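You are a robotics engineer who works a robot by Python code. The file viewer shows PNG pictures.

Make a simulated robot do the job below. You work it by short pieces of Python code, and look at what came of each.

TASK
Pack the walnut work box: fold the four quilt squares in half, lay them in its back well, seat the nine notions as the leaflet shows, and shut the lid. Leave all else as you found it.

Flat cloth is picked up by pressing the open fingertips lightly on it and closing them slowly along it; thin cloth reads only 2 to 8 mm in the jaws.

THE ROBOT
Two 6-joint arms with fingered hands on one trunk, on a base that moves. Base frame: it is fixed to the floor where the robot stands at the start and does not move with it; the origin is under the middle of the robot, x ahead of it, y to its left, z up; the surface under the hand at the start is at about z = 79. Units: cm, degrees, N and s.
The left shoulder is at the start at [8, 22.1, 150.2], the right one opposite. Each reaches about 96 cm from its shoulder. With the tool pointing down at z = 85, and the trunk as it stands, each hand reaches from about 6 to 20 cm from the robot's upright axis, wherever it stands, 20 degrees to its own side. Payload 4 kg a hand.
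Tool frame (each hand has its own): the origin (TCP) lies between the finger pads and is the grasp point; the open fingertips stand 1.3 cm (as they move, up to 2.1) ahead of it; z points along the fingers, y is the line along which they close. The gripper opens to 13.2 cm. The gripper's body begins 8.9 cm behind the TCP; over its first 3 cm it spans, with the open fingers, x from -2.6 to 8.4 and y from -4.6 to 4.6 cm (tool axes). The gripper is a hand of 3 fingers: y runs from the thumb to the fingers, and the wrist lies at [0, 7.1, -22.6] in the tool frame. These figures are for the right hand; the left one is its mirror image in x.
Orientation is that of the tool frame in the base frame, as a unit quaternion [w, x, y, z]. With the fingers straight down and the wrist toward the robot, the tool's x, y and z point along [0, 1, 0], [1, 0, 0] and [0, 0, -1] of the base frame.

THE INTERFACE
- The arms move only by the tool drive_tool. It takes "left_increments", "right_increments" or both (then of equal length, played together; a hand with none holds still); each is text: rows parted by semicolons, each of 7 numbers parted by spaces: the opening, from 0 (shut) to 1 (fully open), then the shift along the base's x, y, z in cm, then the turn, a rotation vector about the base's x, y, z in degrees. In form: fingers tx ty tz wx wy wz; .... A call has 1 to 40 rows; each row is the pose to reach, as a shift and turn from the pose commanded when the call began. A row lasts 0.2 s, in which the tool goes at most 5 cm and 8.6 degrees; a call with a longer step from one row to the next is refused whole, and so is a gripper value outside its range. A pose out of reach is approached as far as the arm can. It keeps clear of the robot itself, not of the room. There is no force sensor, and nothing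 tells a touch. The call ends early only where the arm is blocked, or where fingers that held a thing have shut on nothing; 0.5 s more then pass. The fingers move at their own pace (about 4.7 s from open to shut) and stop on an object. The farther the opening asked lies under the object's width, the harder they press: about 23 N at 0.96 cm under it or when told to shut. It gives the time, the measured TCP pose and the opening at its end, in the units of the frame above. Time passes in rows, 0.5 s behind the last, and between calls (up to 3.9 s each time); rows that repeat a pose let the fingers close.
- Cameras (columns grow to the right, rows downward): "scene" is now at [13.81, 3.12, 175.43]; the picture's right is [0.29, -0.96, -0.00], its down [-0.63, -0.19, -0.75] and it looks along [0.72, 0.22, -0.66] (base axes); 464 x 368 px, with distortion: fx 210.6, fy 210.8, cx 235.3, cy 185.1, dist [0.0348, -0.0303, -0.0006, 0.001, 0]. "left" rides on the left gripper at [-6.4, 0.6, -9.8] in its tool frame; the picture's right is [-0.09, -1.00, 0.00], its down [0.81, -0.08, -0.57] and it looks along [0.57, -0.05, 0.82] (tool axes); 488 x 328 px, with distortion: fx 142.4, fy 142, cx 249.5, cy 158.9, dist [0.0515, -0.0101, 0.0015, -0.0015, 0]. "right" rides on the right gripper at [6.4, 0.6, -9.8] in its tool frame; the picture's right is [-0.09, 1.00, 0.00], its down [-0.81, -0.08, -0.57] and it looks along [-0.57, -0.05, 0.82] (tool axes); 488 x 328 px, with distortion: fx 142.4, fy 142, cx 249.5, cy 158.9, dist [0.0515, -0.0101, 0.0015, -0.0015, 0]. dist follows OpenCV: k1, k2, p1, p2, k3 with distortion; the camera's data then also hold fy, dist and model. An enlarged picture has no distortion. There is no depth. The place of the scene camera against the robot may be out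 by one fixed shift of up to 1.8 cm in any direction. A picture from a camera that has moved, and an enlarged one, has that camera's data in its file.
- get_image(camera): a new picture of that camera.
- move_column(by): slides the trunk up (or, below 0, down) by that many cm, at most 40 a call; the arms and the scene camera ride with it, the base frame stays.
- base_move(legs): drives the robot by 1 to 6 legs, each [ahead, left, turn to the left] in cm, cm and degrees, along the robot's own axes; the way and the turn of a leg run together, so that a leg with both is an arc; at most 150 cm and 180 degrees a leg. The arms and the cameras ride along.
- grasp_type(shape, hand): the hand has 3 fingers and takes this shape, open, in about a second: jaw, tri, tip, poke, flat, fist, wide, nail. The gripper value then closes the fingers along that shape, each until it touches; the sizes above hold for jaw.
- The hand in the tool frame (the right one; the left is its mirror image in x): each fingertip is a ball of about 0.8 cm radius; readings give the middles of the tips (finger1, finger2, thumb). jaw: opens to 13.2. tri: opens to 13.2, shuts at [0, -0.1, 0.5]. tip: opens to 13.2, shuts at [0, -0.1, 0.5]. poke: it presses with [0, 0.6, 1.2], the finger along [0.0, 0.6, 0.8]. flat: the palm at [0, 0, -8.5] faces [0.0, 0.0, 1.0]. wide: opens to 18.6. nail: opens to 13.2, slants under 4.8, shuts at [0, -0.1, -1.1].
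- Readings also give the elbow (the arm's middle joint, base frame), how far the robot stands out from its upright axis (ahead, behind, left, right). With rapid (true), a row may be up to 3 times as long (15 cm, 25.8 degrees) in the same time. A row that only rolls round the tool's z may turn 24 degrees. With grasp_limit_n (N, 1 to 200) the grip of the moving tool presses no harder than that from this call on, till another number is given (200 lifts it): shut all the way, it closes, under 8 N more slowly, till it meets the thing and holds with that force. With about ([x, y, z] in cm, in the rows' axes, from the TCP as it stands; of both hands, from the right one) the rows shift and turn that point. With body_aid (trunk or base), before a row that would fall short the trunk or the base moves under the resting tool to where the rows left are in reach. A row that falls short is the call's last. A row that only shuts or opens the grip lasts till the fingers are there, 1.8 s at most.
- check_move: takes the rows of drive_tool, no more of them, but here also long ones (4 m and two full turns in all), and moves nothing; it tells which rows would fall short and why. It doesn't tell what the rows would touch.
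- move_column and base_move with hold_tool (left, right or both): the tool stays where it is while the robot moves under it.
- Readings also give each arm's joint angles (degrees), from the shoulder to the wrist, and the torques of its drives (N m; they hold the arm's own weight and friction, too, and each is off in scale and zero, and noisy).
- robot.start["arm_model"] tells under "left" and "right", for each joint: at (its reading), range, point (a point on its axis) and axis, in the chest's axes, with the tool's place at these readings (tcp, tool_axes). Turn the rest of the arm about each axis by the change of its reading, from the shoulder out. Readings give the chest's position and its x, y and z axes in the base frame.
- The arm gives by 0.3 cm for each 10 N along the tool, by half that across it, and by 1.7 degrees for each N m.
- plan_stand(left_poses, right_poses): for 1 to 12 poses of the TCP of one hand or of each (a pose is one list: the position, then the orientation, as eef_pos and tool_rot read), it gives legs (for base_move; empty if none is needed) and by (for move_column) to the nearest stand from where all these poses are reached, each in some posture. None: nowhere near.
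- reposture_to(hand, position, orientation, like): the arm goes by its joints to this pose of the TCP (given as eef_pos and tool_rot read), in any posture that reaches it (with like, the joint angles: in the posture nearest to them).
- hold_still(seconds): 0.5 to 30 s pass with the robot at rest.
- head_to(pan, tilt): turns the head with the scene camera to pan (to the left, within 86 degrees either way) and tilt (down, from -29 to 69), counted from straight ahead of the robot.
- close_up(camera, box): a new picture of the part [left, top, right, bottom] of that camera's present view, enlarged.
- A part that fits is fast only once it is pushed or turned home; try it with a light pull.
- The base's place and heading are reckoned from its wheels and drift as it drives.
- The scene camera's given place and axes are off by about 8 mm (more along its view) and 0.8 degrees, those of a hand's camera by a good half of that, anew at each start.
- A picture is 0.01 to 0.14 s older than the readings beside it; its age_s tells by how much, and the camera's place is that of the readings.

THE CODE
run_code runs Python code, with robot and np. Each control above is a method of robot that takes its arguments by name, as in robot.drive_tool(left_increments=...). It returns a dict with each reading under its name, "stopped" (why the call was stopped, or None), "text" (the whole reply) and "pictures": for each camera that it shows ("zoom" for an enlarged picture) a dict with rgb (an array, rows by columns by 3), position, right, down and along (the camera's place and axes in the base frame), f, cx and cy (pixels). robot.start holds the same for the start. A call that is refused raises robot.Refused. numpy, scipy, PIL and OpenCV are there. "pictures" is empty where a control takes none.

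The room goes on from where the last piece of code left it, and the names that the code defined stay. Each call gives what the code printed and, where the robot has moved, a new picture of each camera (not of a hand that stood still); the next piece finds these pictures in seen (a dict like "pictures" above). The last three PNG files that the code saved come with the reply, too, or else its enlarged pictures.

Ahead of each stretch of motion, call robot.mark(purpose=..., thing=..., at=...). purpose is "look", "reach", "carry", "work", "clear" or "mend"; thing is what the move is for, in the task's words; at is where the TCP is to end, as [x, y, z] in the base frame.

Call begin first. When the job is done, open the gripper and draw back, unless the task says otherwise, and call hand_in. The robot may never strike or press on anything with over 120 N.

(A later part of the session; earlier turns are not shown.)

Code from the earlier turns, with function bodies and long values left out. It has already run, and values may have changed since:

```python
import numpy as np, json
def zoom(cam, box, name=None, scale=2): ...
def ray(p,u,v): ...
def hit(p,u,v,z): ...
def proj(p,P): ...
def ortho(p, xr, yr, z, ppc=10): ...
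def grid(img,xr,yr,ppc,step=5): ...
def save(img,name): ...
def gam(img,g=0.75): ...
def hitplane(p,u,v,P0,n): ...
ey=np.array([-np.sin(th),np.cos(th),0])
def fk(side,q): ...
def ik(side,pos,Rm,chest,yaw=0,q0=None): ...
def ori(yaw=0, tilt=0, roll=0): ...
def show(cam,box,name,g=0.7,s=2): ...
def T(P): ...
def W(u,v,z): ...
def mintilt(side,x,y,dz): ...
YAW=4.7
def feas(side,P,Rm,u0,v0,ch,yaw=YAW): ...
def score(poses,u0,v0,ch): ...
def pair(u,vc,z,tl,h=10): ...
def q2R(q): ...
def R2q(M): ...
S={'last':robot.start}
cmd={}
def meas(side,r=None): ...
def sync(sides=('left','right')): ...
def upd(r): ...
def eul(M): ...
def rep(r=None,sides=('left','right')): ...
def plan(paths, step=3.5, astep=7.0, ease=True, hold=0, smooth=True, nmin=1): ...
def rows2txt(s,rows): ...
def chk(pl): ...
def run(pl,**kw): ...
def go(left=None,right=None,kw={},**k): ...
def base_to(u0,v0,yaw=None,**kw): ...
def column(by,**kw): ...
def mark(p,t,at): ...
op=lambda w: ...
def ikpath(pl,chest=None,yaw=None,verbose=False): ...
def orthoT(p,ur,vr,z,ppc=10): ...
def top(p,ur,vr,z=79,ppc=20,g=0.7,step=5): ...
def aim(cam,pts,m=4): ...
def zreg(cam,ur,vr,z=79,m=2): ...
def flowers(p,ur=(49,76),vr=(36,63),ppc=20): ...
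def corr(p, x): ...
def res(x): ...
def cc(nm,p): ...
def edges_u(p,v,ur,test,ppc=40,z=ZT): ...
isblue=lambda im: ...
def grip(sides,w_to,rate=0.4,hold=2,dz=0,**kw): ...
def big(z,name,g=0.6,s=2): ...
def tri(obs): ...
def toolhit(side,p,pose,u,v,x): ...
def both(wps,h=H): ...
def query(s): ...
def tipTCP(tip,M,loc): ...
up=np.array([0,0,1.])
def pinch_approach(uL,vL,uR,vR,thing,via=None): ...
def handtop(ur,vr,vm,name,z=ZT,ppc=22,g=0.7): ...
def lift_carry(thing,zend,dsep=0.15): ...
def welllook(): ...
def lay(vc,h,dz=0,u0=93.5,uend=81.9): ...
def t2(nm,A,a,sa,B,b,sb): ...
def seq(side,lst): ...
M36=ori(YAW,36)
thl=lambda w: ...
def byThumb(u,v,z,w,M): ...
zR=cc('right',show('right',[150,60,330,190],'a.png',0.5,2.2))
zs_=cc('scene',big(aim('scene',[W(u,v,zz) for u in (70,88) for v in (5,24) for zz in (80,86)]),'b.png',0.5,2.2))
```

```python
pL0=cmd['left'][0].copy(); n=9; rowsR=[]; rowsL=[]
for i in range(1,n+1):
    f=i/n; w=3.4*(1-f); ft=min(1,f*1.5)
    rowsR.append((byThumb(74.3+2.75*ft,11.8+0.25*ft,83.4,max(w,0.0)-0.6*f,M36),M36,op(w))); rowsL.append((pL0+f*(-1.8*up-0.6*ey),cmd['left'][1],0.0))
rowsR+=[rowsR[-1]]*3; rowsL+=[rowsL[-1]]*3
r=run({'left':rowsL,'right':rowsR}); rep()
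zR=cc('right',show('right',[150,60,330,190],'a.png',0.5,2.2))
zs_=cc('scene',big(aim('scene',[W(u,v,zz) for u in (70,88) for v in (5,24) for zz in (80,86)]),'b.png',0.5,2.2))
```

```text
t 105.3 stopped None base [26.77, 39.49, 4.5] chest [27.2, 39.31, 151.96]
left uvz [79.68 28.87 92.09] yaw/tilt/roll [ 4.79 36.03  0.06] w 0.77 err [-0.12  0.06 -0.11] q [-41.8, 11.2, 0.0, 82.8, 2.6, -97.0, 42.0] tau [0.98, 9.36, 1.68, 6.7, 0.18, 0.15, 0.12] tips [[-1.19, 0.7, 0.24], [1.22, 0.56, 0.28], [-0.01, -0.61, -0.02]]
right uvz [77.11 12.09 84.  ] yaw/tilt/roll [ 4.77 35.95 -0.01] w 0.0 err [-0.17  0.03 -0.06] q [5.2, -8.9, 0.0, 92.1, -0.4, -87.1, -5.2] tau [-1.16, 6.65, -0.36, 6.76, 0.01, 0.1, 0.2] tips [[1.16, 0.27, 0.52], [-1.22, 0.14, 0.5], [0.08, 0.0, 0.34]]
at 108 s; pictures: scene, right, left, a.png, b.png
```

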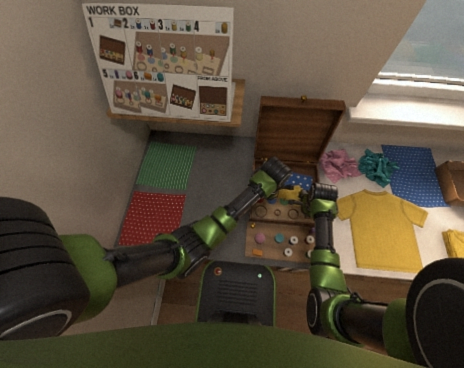

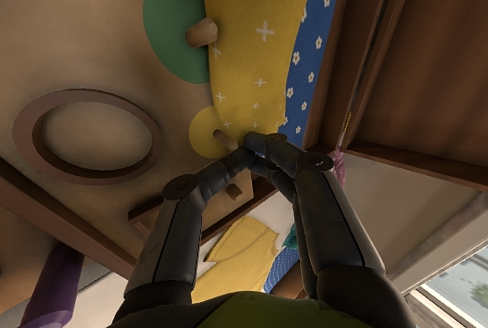

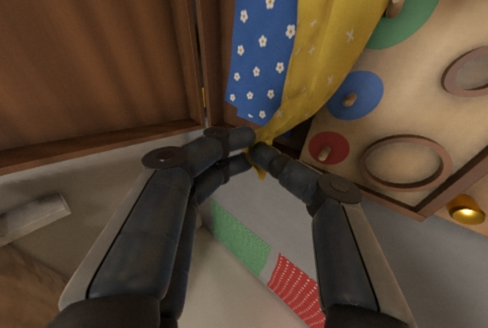

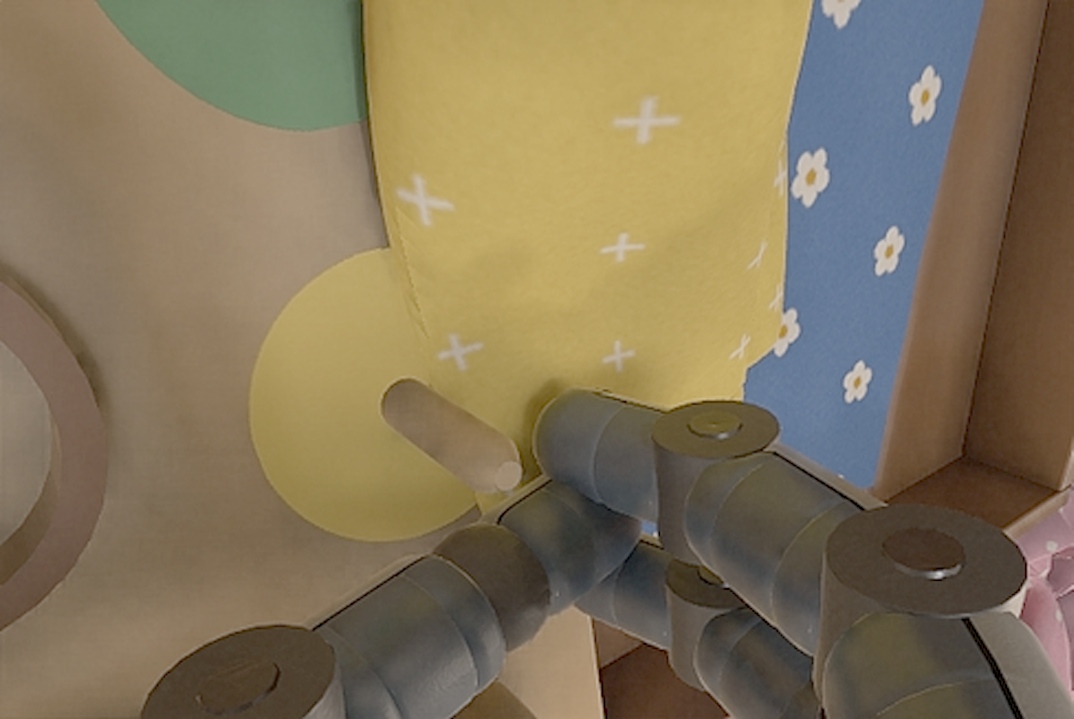

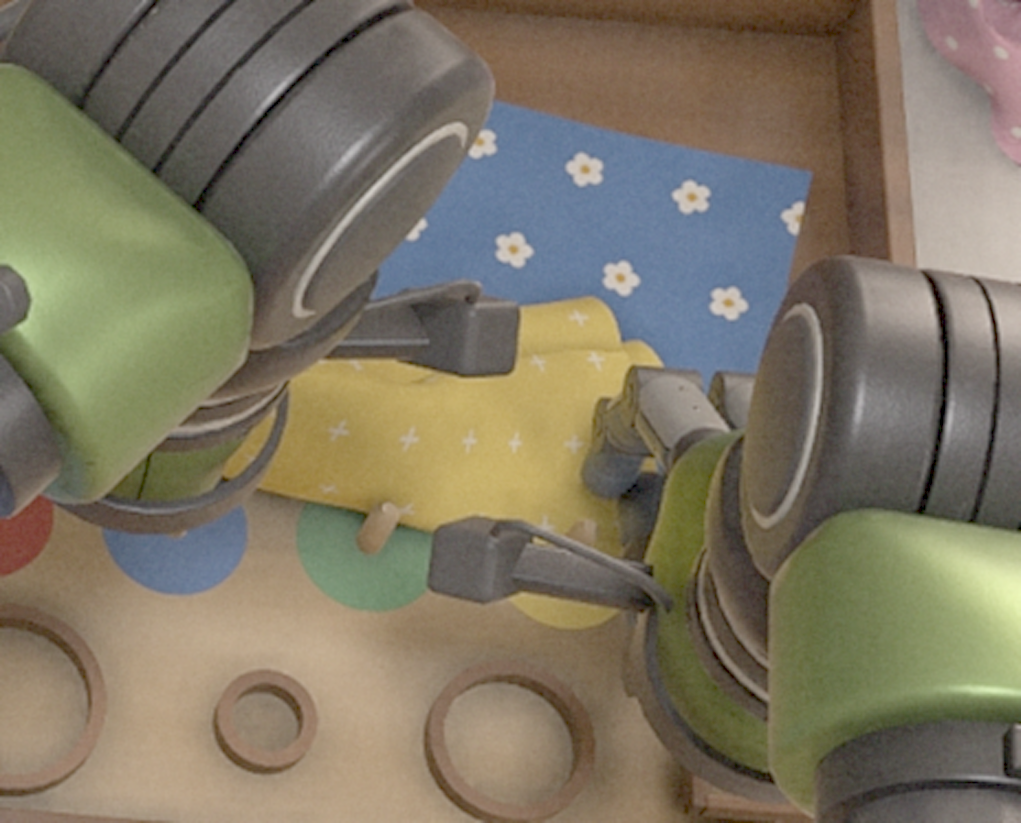

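```python
mark('mend','yellow quilt square (take the slipped end again)',W(86,29.4,96))
pl=plan({'right':[(cmd['right'][0]+3*up,None,op(2)),(W(80,9.5,91),ori(YAW,30),op(4.5)),(W(84,9.5,91),ori(YAW,26),op(4.5))],
         'left':[(cmd['left'][0]+0.7*up,None,None),(W(83,29.2,95),ori(YAW,34),None),(W(87.5,29.4,96),ori(YAW,33),None)]},step=1.5)
_=ikpath(pl); r=run(pl); rep()
zR=cc('right',show('right',[130,0,330,150],'a.png',0.5,2.2))
zs_=cc('scene',big(aim('scene',[W(u,v,zz) for u in (73,92) for v in (5,30) for zz in (80,88)]),'b.png',0.5,2.2))
```

```text
right maxerr 0.00 rows bad [] pitch -108.6 -88.4 elbow min 87.1 last [   6.9     7.39    0.     87.13   -1.85 -108.63   -7.47]
left maxerr 0.00 rows bad [] pitch -102.3 -97.1 elbow min 73.3 last [ -34.2    22.65    0.     73.26    4.17 -101.85   35.05]
t 111.1 stopped None base [26.77, 39.49, 4.5] chest [27.32, 39.3, 151.96]
left uvz [87.38 29.45 95.86] yaw/tilt/roll [ 4.64 33.05 -0.02] w 0.77 err [-0.13  0.04 -0.14] q [-34.8, 21.9, 0.0, 74.7, 4.0, -102.2, 35.3] tau [1.16, 13.01, 1.54, 6.43, 0.25, 0.09, 0.03] tips [[-1.19, 0.7, 0.24], [1.22, 0.56, 0.28], [-0.01, -0.61, -0.02]]
right uvz [83.87  9.48 90.94] yaw/tilt/roll [ 4.86 26.11  0.12] w 4.58 err [-0.13 -0.03 -0.06] q [7.5, 6.2, 0.0, 89.0, -1.9, -108.9, -8.0] tau [-0.27, 11.01, -0.7, 7.79, 0.08, -0.06, 0.11] tips [[1.2, 3.03, 0.47], [-1.2, 3.14, 0.43], [-0.01, -3.15, 0.44]]
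at 113 s; pictures: scene, right, left, a.png, b.png
```

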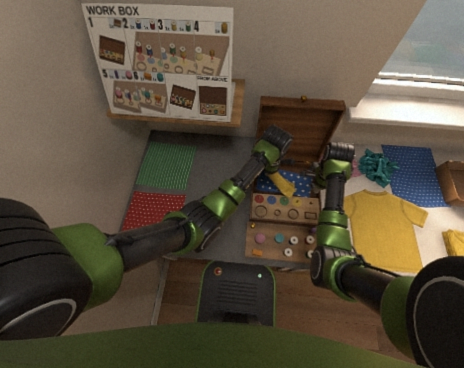

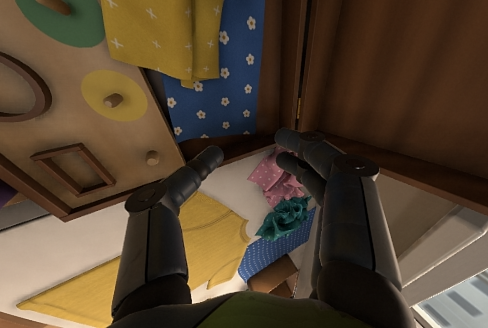

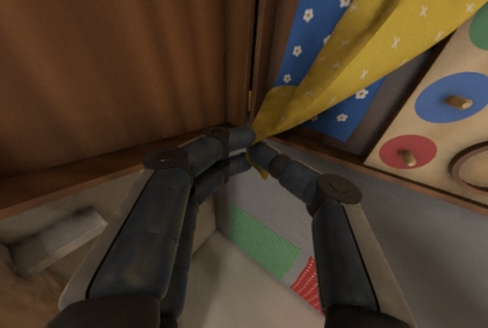

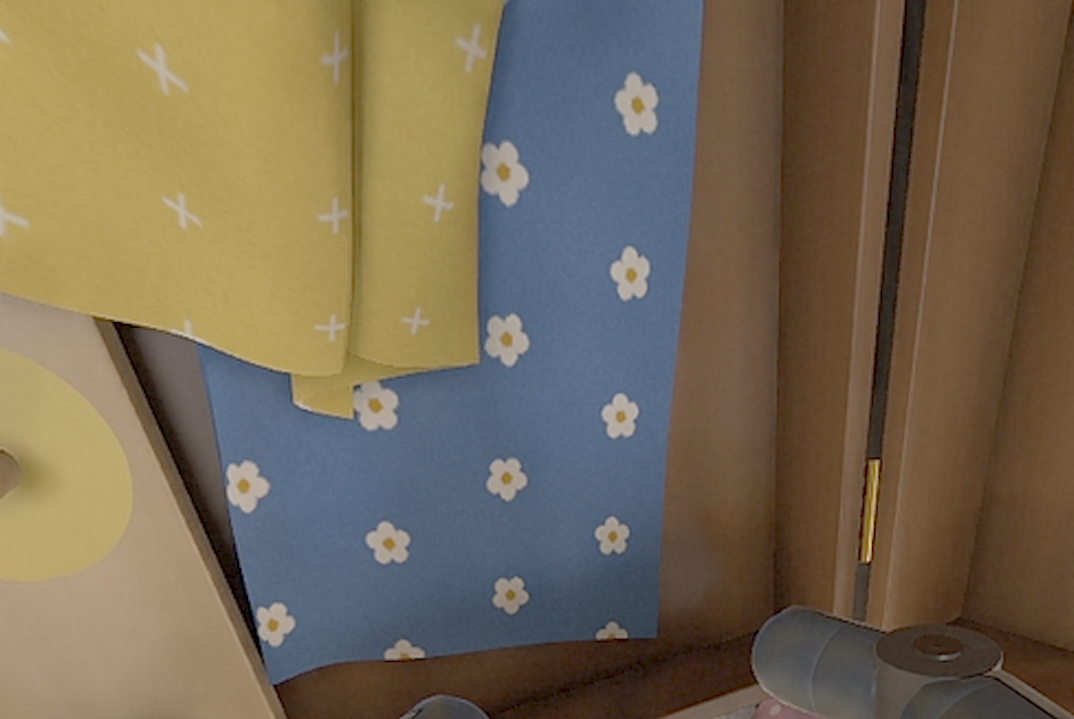

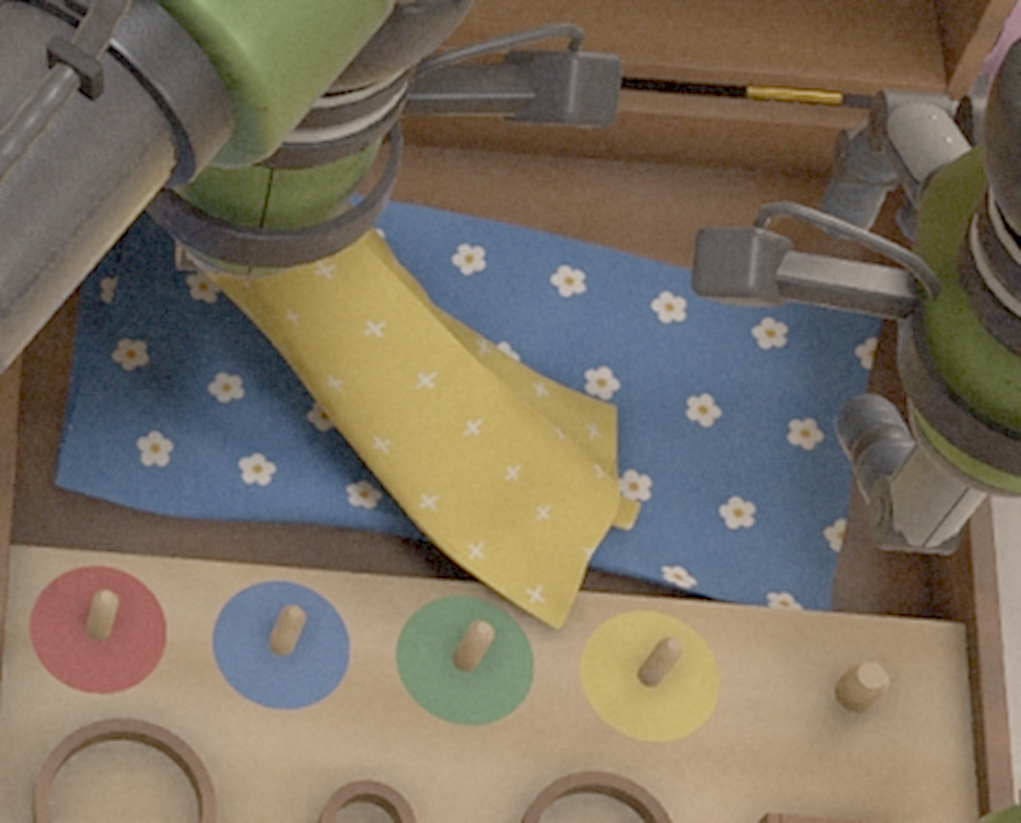

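```python
mark('mend','yellow quilt square (take the slipped end again)',W(85,30,106))
pl=plan({'left':[(W(87,29.6,101),ori(YAW,40),None),(W(85,30,106),ori(YAW,47),None)]},step=1.5,hold=3)
_=ikpath(pl); t=chk(pl); print(t)
if 'fall short' not in t:
    r=run(pl); rep()
    zR=cc('right',show('right',[100,0,400,200],'a.png',0.5,2.2))
    zs_=cc('scene',big(aim('scene',[W(u,v,zz) for u in (75,92) for v in (12,36) for zz in (80,100)]),'b.png',0.5,2.2))
    zL=cc('left',show('left',[150,0,450,200],'c.png',0.5,2.2))
```

```text
left maxerr 0.00 rows bad [] pitch -107.8 -102.5 elbow min 75.5 last [ -39.17   13.9     0.     99.16   -4.5  -107.76   37.8 ]
every row is in reach
left fingertips at the last pose, as now bent (base frame): [[82.8, 35.7, 106.2], [82.6, 38.1, 106.0], [81.7, 36.8, 105.4]]
t 117.0 stopped None base [26.77, 39.49, 4.5] chest [27.28, 39.3, 151.96]
left uvz [ 84.91  30.04 105.85] yaw/tilt/roll [ 4.94 47.03 -0.03] w 0.77 err [-0.1   0.04 -0.15] q [-39.8, 13.6, 0.0, 99.8, -4.8, -107.9, 38.3] tau [0.89, 9.89, 1.7, 6.85, -0.04, 0.21, 0.13] tips [[-1.19, 0.7, 0.24], [1.22, 0.56, 0.28], [-0.01, -0.61, -0.02]]
right uvz [83.88  9.49 90.97] yaw/tilt/roll [ 4.84 26.19  0.04] w 4.58 err [-0.12 -0.02 -0.03] q [7.4, 6.3, 0.0, 89.0, -1.9, -108.9, -8.0] tau [-0.54, 11.16, -0.87, 7.98, 0.05, -0.08, 0.08] tips [[1.2, 3.03, 0.47], [-1.2, 3.14, 0.43], [-0.01, -3.15, 0.44]]
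at 120 s; pictures: scene, left, a.png, b.png, c.png
```

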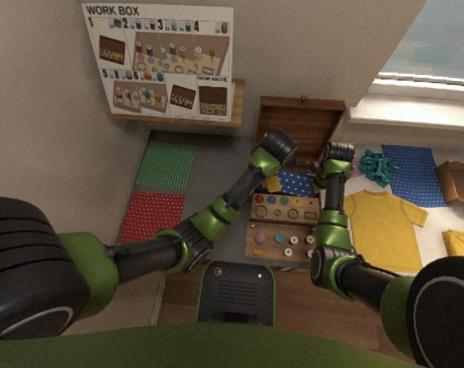

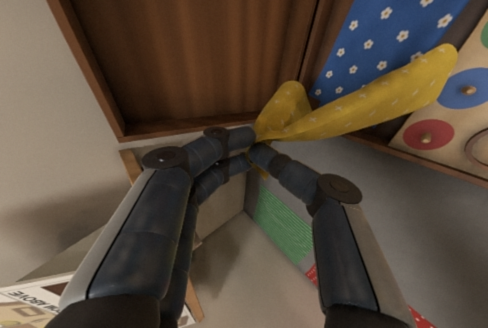

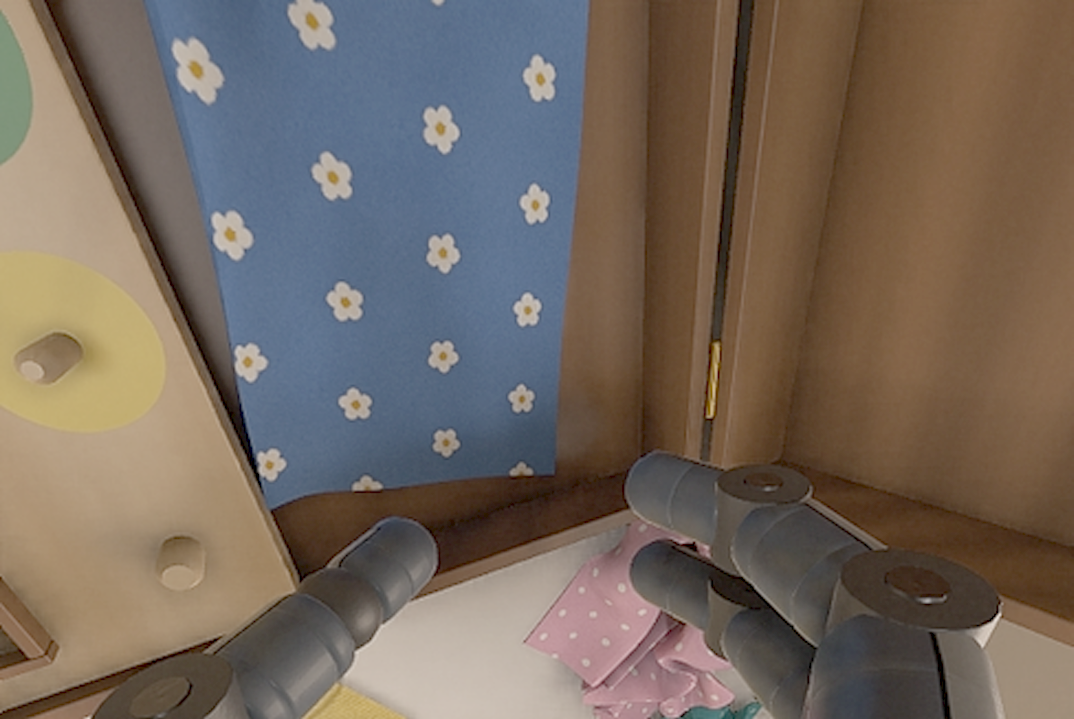

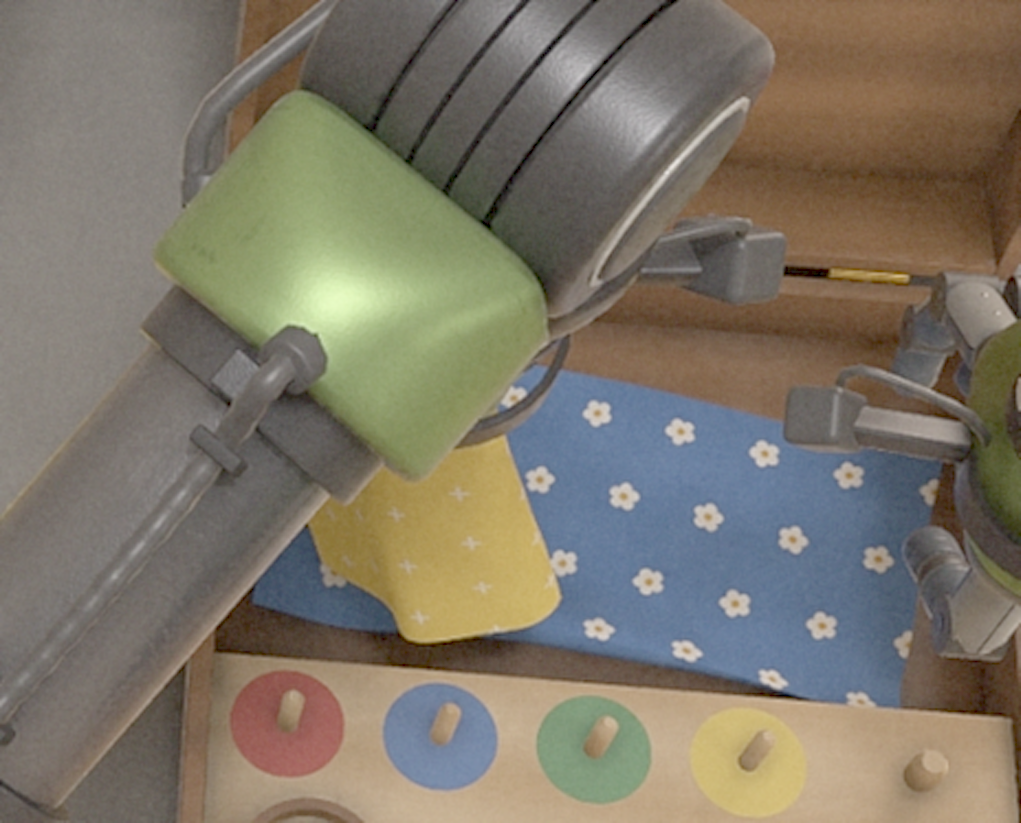

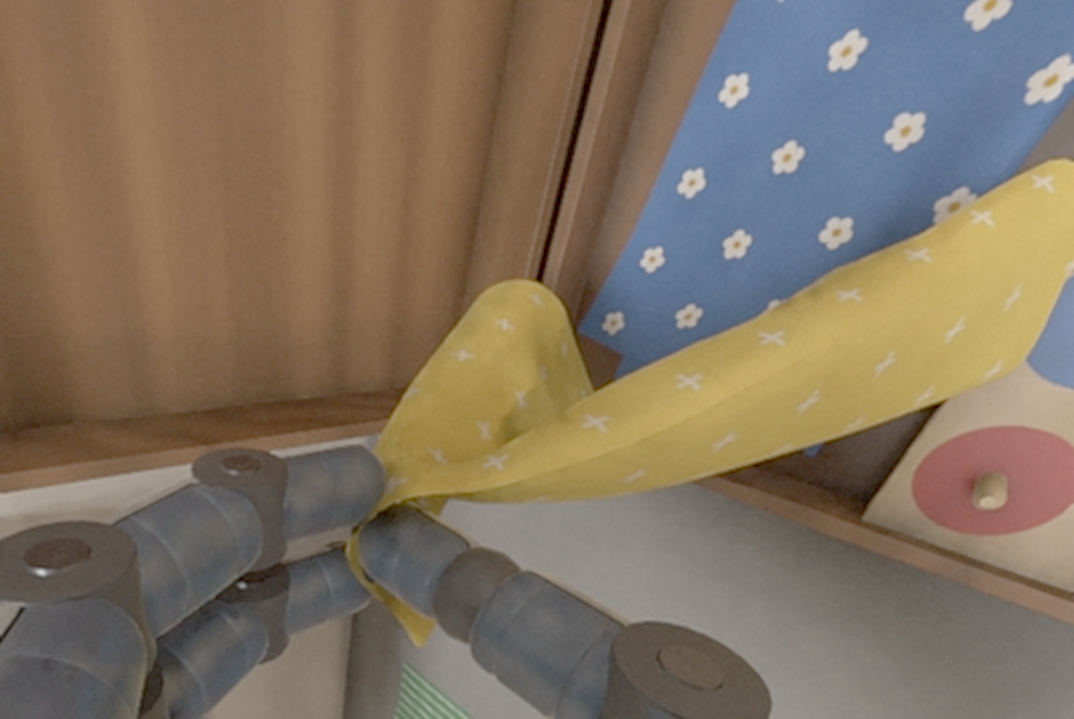

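```python
for nm,a,b in (('crest cross1',(550,582),(1043,183)),('near cross1',(482,588),(1013,297)),('near cross2',(471,543),(954,330)),('near cross3',(458,493),(885,365)),('crest cross2',(537,540),(982,218))):
    t2(nm,zs_,a,2.2,zL,b,2.2)
def ori2(yaw,tilt,roll): return ori(yaw,tilt,roll)
for yw,tl,rl in ((0,0,55),(0,15,55),(0,30,55),(20,15,55),(-20,15,55),(0,15,70)):
    M=ori(YAW+yw,tl,rl); P=W(81.5,23.5,87.5)
    q,e,pts=ik('right',P,M,S['last']['chest position'],4.5,q0=S['last']['right_joint angles']); print(yw,tl,rl,q,round(e,2),'wrist',T(pts[5]),'elbow',T(pts[3]),'z',T(M[:,2]),'y',T(M[:,1]))
```

```text
crest cross1 [79.05 22.12 89.17] 0.05
near cross1 [78.21 24.56 89.95] 0.1
near cross2 [78.82 25.32 92.19] 0.1
near cross3 [79.54 26.12 94.4 ] 0.12
crest cross2 [79.62 22.98 91.28] 0.04
0 0 55 [  10.72   39.1     0.     12.1    31.34 -107.33  -38.58] 0.75 wrist [ 87.9    5.16 101.1 ] elbow [ 63.96   9.75 125.4 ] z [-0.    0.82 -0.57] y [ 1. -0. -0.]
0 15 55 [  13.25   19.06    0.     47.84   41.42 -109.58  -27.93] 0.0 wrist [ 82.49   4.15 101.06] elbow [ 53.27  11.11 117.86] z [ 0.26  0.79 -0.55] y [ 0.97 -0.21  0.15]
0 30 55 [ 14.68   7.44   0.    63.57  48.22 -99.95 -24.15] 0.0 wrist [ 76.34   4.6  100.74] elbow [ 46.21  12.58 115.34] z [ 0.5   0.71 -0.5 ] y [ 0.87 -0.41  0.29]
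20 15 55 [   9.93   39.64    0.     12.1    26.42 -104.44  -49.03] 0.61 wrist [ 88.49   5.77 101.58] elbow [ 64.27  10.07 125.65] z [-0.03  0.83 -0.55] y [0.98 0.13 0.15]
-20 15 55 [ 14.34   6.13   0.    65.8   52.25 -99.99 -11.65] 0.0 wrist [ 75.81   4.98 101.06] elbow [ 45.41  12.84 115.15] z [ 0.51  0.66 -0.55] y [ 0.84 -0.53  0.15]
0 15 70 [  16.64   33.64    0.     12.1    45.65 -103.57  -48.13] 0.91 wrist [81.78  1.54 96.46] elbow [ 60.76   7.86 122.97] z [ 0.26  0.91 -0.33] y [ 0.97 -0.24  0.09]
at 120 s; pictures: none, as the robot has not moved
```

```python
crest=W(79.4,22.65,90.5); d=W(0.24,0.36,0.9); d/=np.linalg.norm(d)
Mg=ori(YAW,20,62); print(T(Mg[:,0]),T(Mg[:,1]),T(Mg[:,2]))
pg=crest+2.2*Mg[:,2]; ppre=crest-4.5*Mg[:,2]
pl=plan({'right':[(W(80,13,93),ori(YAW,26,30),op(6.5)),(ppre,Mg,op(6.5))]},step=2,astep=7.5)
_=ikpath(pl); t=chk(pl); print(t)
print(ik('right',pg,Mg,S['last']['chest position'],4.5,q0=S['last']['right_joint angles'])[:2])
if 'fall short' not in t:
    mark('mend','yellow quilt square (take the slipped end again)',pg)
    r=run(pl); rep()
    zR=cc('right',show('right',[130,0,370,200],'a.png',0.5,2.2))
    zs_=cc('scene',big(aim('scene',[W(u,v,zz) for u in (73,88) for v in (14,32) for zz in (84,96)]),'b.png',0.5,2.2))
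    zL=cc('left',show('left',[300,0,488,150],'c.png',0.5,2.2))
```

```text
[-0.    0.47  0.88] [ 0.94 -0.3   0.16] [ 0.34  0.83 -0.44]
right maxerr 2.74 rows bad [3 4 5 6 7 8 9] pitch -115.0 -109.8 elbow min 62.5 last [  21.88    9.91    0.     62.47   47.26 -115.    -29.55]
right hand would fall short: row 5, 6, 7, 8, 9, 10 (row 5: joint 5 at its end (1 is at the shoulder); short by 1.2 cm and 7.0 degrees; the last pose is in reach with the trunk moved by 5.0 cm; with body_aid the robot looks for a place from which the rows are in reach)
right fingertips at the last pose, as now bent (base frame): [[78.9, 25.5, 93.8], [79.1, 24.4, 91.7], [73.0, 26.2, 91.8]]
(array([  15.01,   12.9 ,    0.  ,   56.05,   49.45, -110.76,  -27.31]), np.float64(1.11289391822522e-12))
at 125 s; pictures: scene
```

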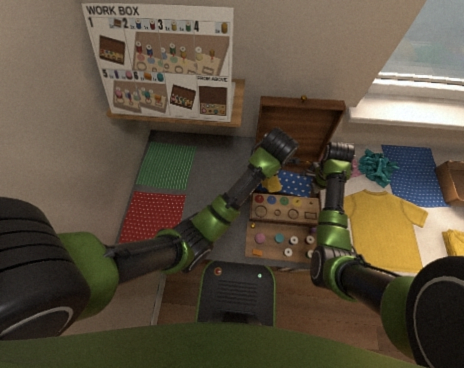

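```python
Mg=ori(YAW,29,60); pg=crest+2.2*Mg[:,2]; ppre=crest-4.0*Mg[:,2]
pl=plan({'right':[(W(80,13.5,92),ori(YAW,30,30),op(6.5)),(ppre,Mg,op(6.5))]},step=2,astep=7.5)
_=ikpath(pl); t=chk(pl); print(t)
if 'fall short' not in t:
    mark('mend','yellow quilt square (take the slipped end again)',pg)
    r=run(pl); rep()
    zR=cc('right',show('right',[130,0,370,200],'a.png',0.5,2.2))
    zs_=cc('scene',big(aim('scene',[W(u,v,zz) for u in (73,88) for v in (14,32) for zz in (84,96)]),'b.png',0.5,2.2))
    zL=cc('left',show('left',[300,0,488,150],'c.png',0.5,2.2))
```

```text
right maxerr 0.00 rows bad [] pitch -113.7 -109.0 elbow min 75.3 last [  23.47    2.39    0.     75.32   49.96 -113.66  -24.34]
every row is in reach
right fingertips at the last pose, as now bent (base frame): [[78.3, 25.8, 93.8], [78.5, 24.6, 91.7], [72.8, 27.3, 91.3]]
t 133.0 stopped None base [26.77, 39.49, 4.5] chest [27.26, 39.28, 151.96]
left uvz [ 84.91  30.03 105.87] yaw/tilt/roll [ 4.94 47.03 -0.03] w 0.77 err [-0.1   0.03 -0.13] q [-39.8, 13.6, 0.0, 99.8, -4.7, -107.9, 38.2] tau [1.07, 10.05, 1.67, 6.44, 0.03, 0.33, 0.15] tips [[-1.19, 0.7, 0.24], [1.22, 0.56, 0.28], [-0.01, -0.61, -0.02]]
right uvz [77.36 19.6  92.23] yaw/tilt/roll [ 4.69 28.96 59.96] w 6.4 err [-0.1  -0.03 -0.02] q [24.1, 1.6, 0.0, 76.7, 49.9, -114.2, -24.4] tau [-0.88, 9.55, -0.82, 6.92, 0.83, -0.25, 0.09] tips [[1.2, 4.05, 0.55], [-1.2, 4.13, 0.42], [0.06, -4.1, 0.4]]
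at 136 s; pictures: scene, right, a.png, b.png, c.png
```

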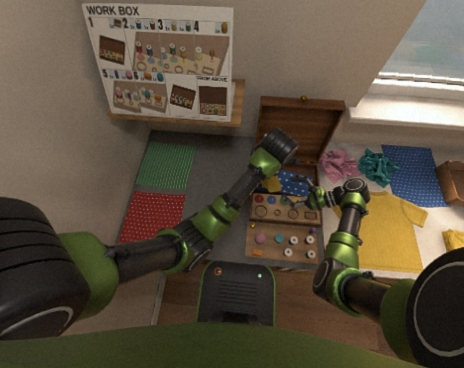

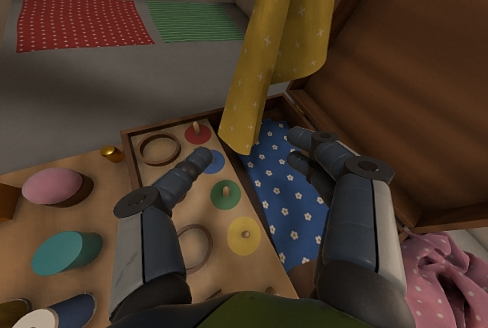

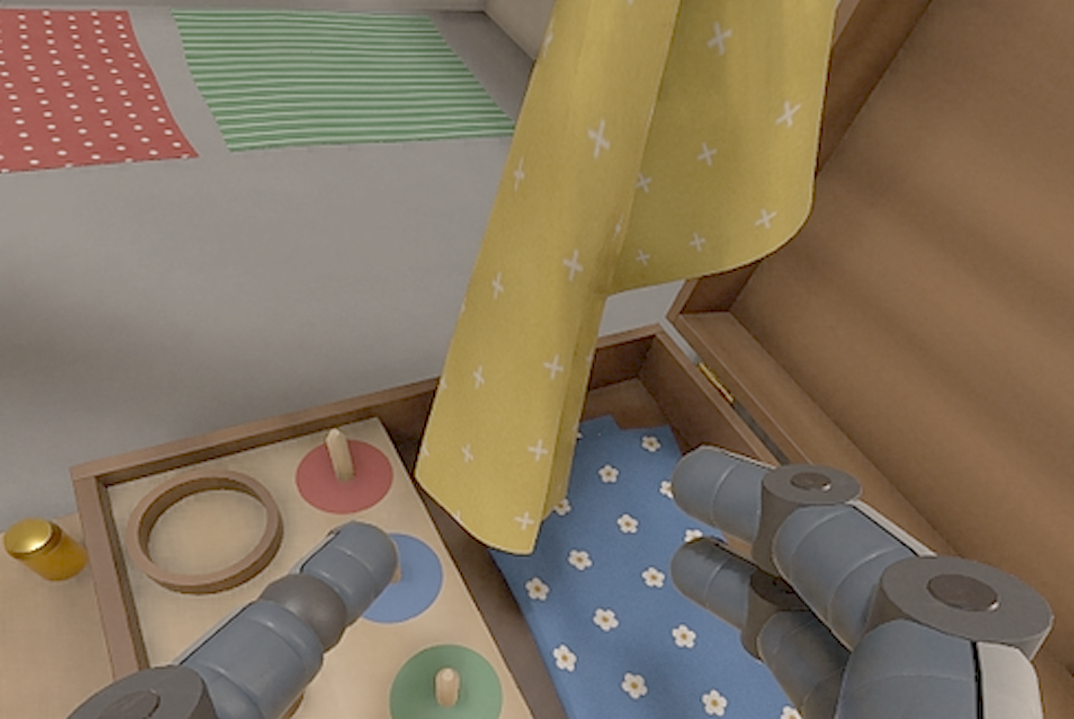

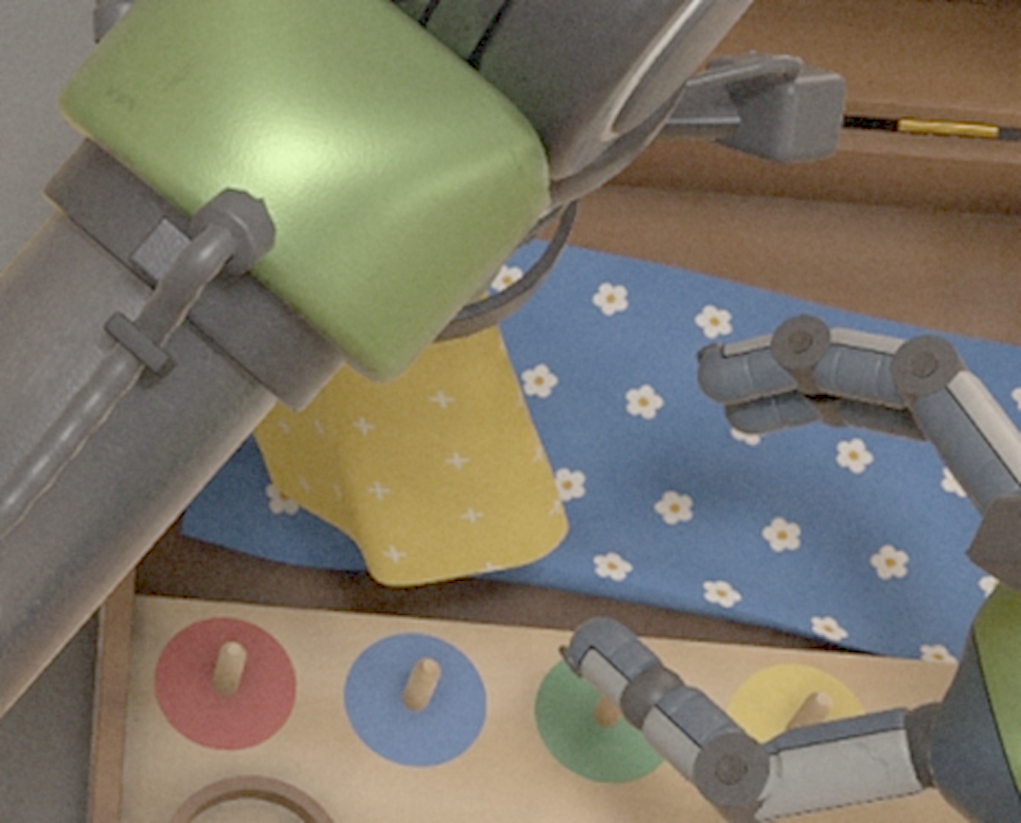

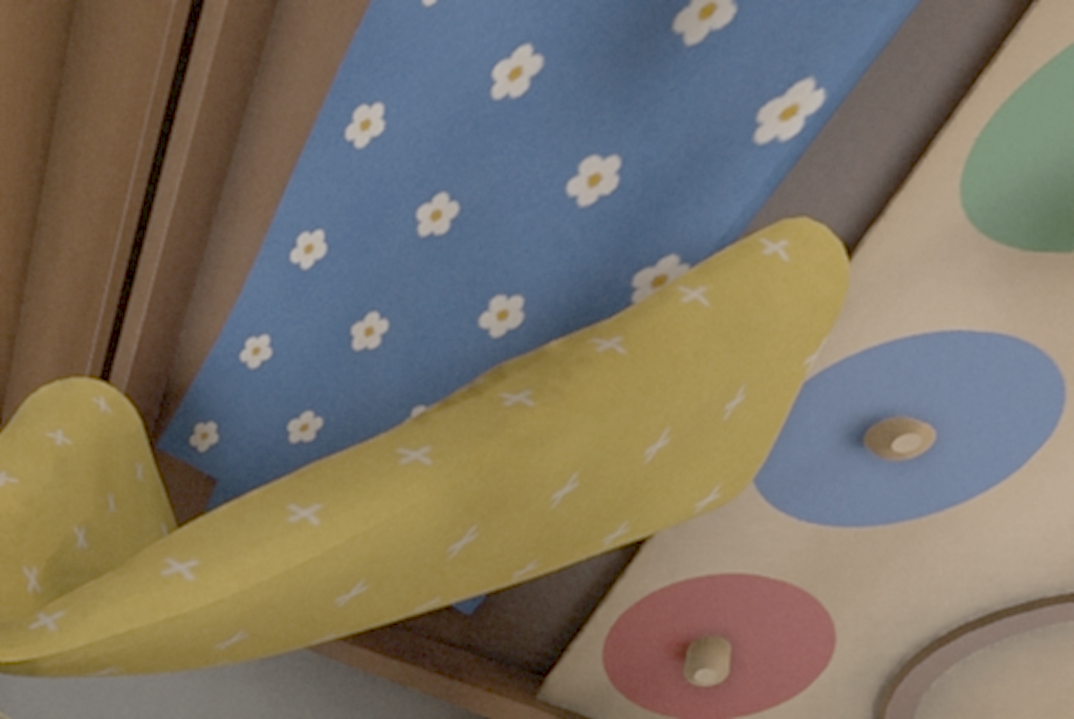

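```python
P0,M0=meas('right')
for nm,a,b in (('B1',(775,247),(524,520)),('B2',(694,295),(538,450)),('B3',(609,345),(554,366)),('A1',(735,403),(467,453)),('A2',(657,445),(479,377)),('Aedge',(811,361),(459,518))):
    X=t2(nm,zL,a,2.2,zR,b,2.2); print('   tool',M0.T@(X-P0))
```

```text
B1 [79.13 21.99 88.59] 0.02
   tool [-1.96 -0.33  4.27]
B2 [79.71 22.89 90.65] 0.03
   tool [0.28 0.3  4.33]
B3 [80.28 23.79 92.76] 0.04
   tool [2.56 0.93 4.36]
A1 [78.25 24.48 89.35] 0.06
   tool [-0.04 -1.97  5.39]
A2 [78.87 25.25 91.52] 0.05
   tool [ 2.21 -1.22  5.33]
Aedge [77.64 23.65 87.23] 0.1
   tool [-2.3  -2.67  5.39]
at 136 s; pictures: none, as the robot has not moved
```

```python
Mg=cmd['right'][1]; pc=cmd['right'][0].copy()
pa=pc+Mg@np.array([-0.1,-1.1,6.1]); pb=pc+Mg@np.array([-0.1,-0.7,6.1])
pl=plan({'right':[(pa,None,None)]},step=1.5)
n=11; pl['right']+=[(pa+(pb-pa)*i/n,Mg,op(6.5*(1-i/n))) for i in range(1,n+1)]+[(pb,Mg,0.0)]*3
_=ikpath(pl); r=run(pl); rep()
zR=cc('right',show('right',[130,0,370,200],'a.png',0.5,2.2))
zs_=cc('scene',big(aim('scene',[W(u,v,zz) for u in (73,88) for v in (14,32) for zz in (84,96)]),'b.png',0.5,2.2))
zL=cc('left',show('left',[300,0,488,150],'c.png',0.5,2.2))
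```

```text
right maxerr 0.00 rows bad [] pitch -112.7 -103.8 elbow min 66.6 last [  15.39    5.26    0.     66.63   52.22 -103.95  -23.94]
t 146.4 stopped None base [26.77, 39.49, 4.5] chest [27.25, 39.3, 151.96]
left uvz [ 84.89  30.06 105.87] yaw/tilt/roll [ 4.79 47.04  0.04] w 0.77 err [-0.12  0.05 -0.13] q [-39.8, 13.6, 0.0, 99.8, -4.8, -107.9, 38.2] tau [1.38, 10.58, 1.51, 6.38, 0.03, 0.38, 0.13] tips [[-1.19, 0.7, 0.24], [1.22, 0.56, 0.28], [-0.01, -0.61, -0.02]]
right uvz [79.66 24.45 89.31] yaw/tilt/roll [ 4.69 28.96 59.96] w 0.8 err [-0.14 -0.04 -0.02] q [16.0, 4.3, 0.0, 68.4, 52.1, -104.5, -23.8] tau [-0.05, 9.44, -0.98, 5.83, 0.67, -0.26, 0.01] tips [[1.16, 0.82, 0.31], [-1.23, 0.85, 0.34], [0.0, -0.57, 0.0]]
at 150 s; pictures: scene, right, a.png, b.png, c.png
```

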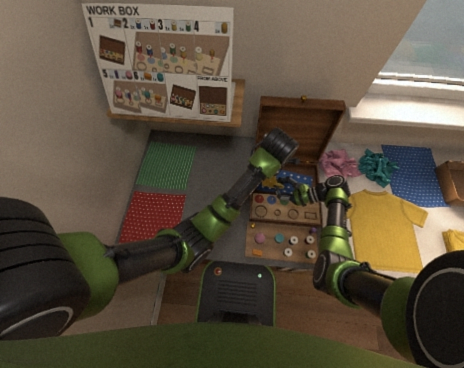

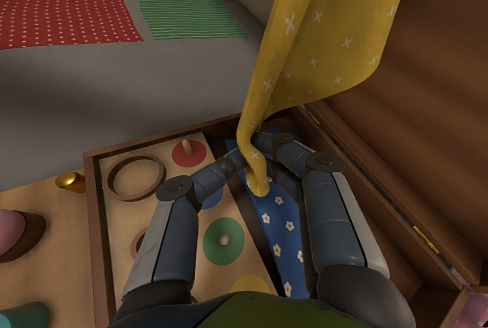

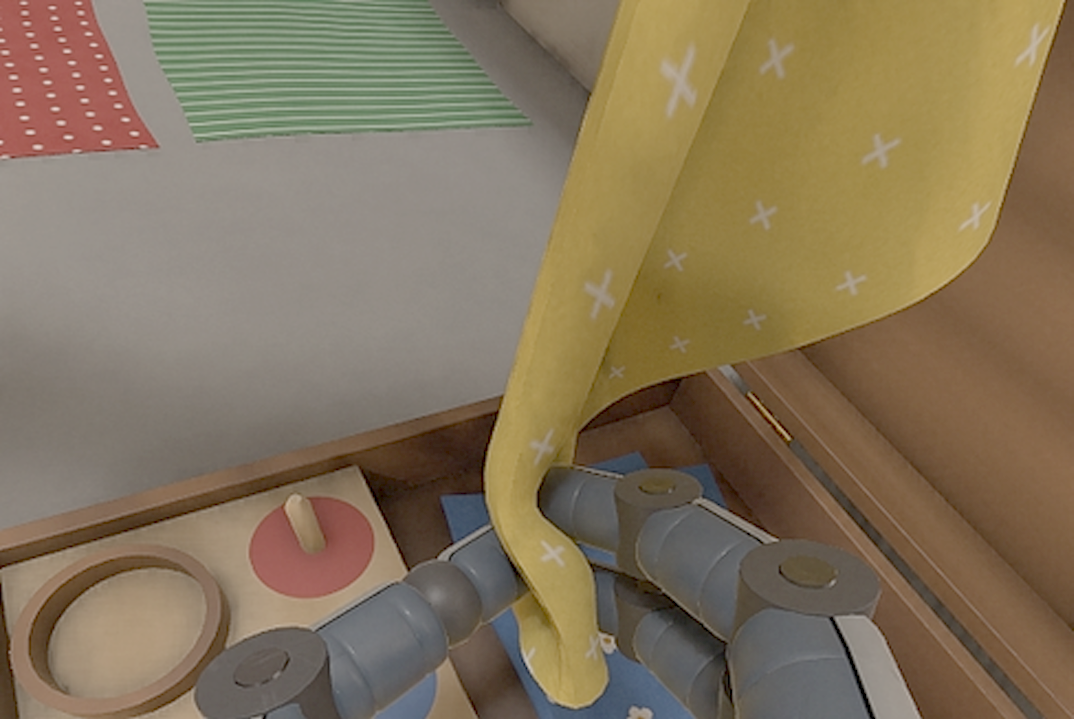

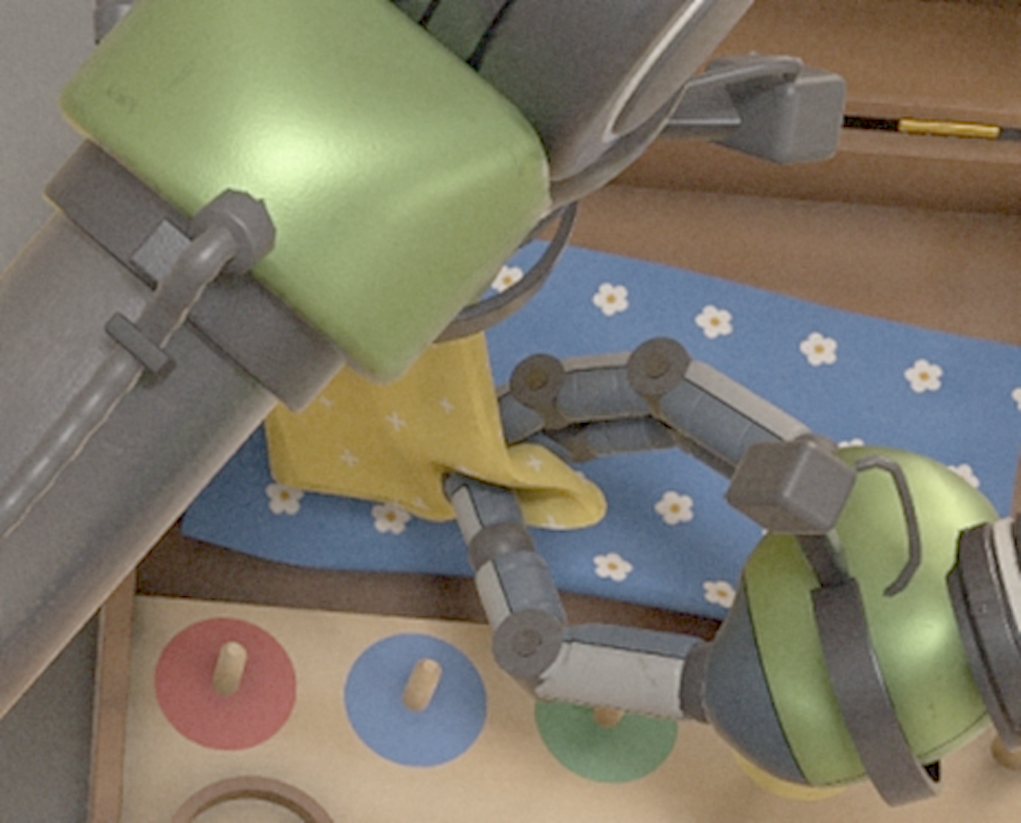

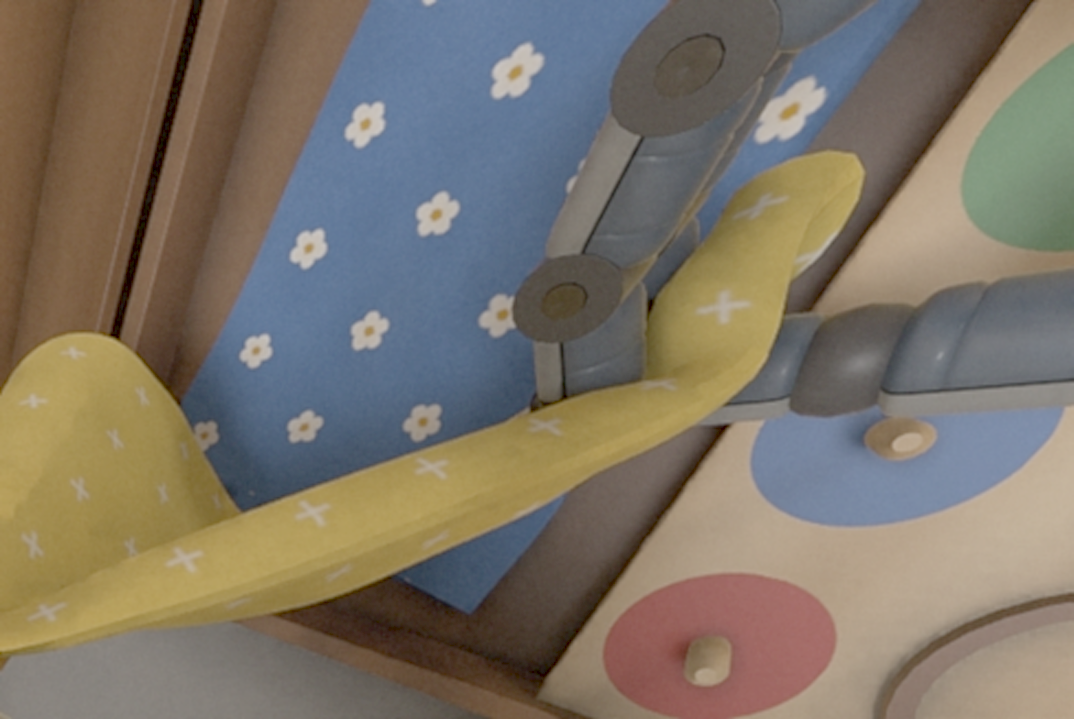

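```python
mark('mend','yellow quilt square (lay it the other way round)',W(80,28.6,95.6))
Lw=[(W(84,30,105.9),ori(YAW,47,0),None),(W(83,30,104.8),ori(YAW,46,0),None),(W(81.3,29.3,100),ori(YAW,43,-2),None),(W(80,28.6,95.7),ori(YAW,38,-4),None)]
Rw=[(W(80,19.3,91.8),ori(YAW,34,48),None),(W(80,14.5,95.2),ori(YAW,40,32),None),(W(80,11.3,95.6),ori(YAW,39,16),None),(W(80,9.9,95.6),ori(YAW,38,4),None)]
print([np.linalg.norm(a[0]-b[0]).round(1) for a,b in zip(Lw,Rw)])
pl=plan({'left':Lw,'right':Rw},step=1.7,astep=5)
print([np.linalg.norm(a[0]-b[0]).round(1) for a,b in zip(pl['left'],pl['right'])])
_=ikpath(pl); t=chk(pl); print(t)
if 'fall short' not in t:
    r=run(pl); rep(); ZZ=welllook()
```

```text
[np.float64(18.1), np.float64(18.5), np.float64(18.6), np.float64(18.7)]
[np.float64(18.2), np.float64(18.1), np.float64(18.1), np.float64(18.2), np.float64(18.1), np.float64(18.1), np.float64(18.3), np.float64(18.7), np.float64(18.7), np.float64(18.6), np.float64(18.6), np.float64(18.6), np.float64(18.7), np.float64(18.7)]
left maxerr 0.00 rows bad [] pitch -108.2 -98.7 elbow min 90.1 last [-40.35   9.57   0.    90.08   4.55 -98.71  41.22]
right maxerr 0.00 rows bad [] pitch -105.8 -104.2 elbow min 69.3 last [  10.58   -5.51    0.    107.23    3.62 -104.63  -10.01]
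every row is in reach
left fingertips at the last pose, as now bent (base frame): [[77.9, 33.9, 95.9], [77.7, 36.3, 95.6], [76.8, 35.0, 95.2]]
right fingertips at the last pose, as now bent (base frame): [[79.5, 17.6, 95.9], [79.7, 15.3, 95.7], [78.4, 16.4, 95.3]]
t 154.5 stopped None base [26.77, 39.49, 4.5] chest [27.2, 39.32, 151.96]
left uvz [79.85 28.67 95.59] yaw/tilt/roll [ 4.55 38.02 -3.97] w 0.77 err [-0.16  0.06 -0.11] q [-41.0, 9.1, 0.0, 90.9, 4.4, -98.8, 41.4] tau [1.6, 9.28, 1.3, 6.25, 0.3, 0.24, 0.09] tips [[-1.19, 0.7, 0.24], [1.22, 0.56, 0.28], [-0.01, -0.61, -0.02]]
right uvz [79.86  9.89 95.58] yaw/tilt/roll [ 4.77 38.12  4.1 ] w 0.74 err [-0.14 -0.02 -0.02] q [11.3, -6.3, 0.0, 108.4, 3.7, -104.7, -10.6] tau [-0.46, 6.44, -0.55, 8.38, -0.11, 0.18, 0.21] tips [[1.16, 0.82, 0.31], [-1.26, 0.68, 0.32], [0.0, -0.57, 0.0]]
at 158 s; pictures: scene, right, left, a.png, b.png, c.png
```

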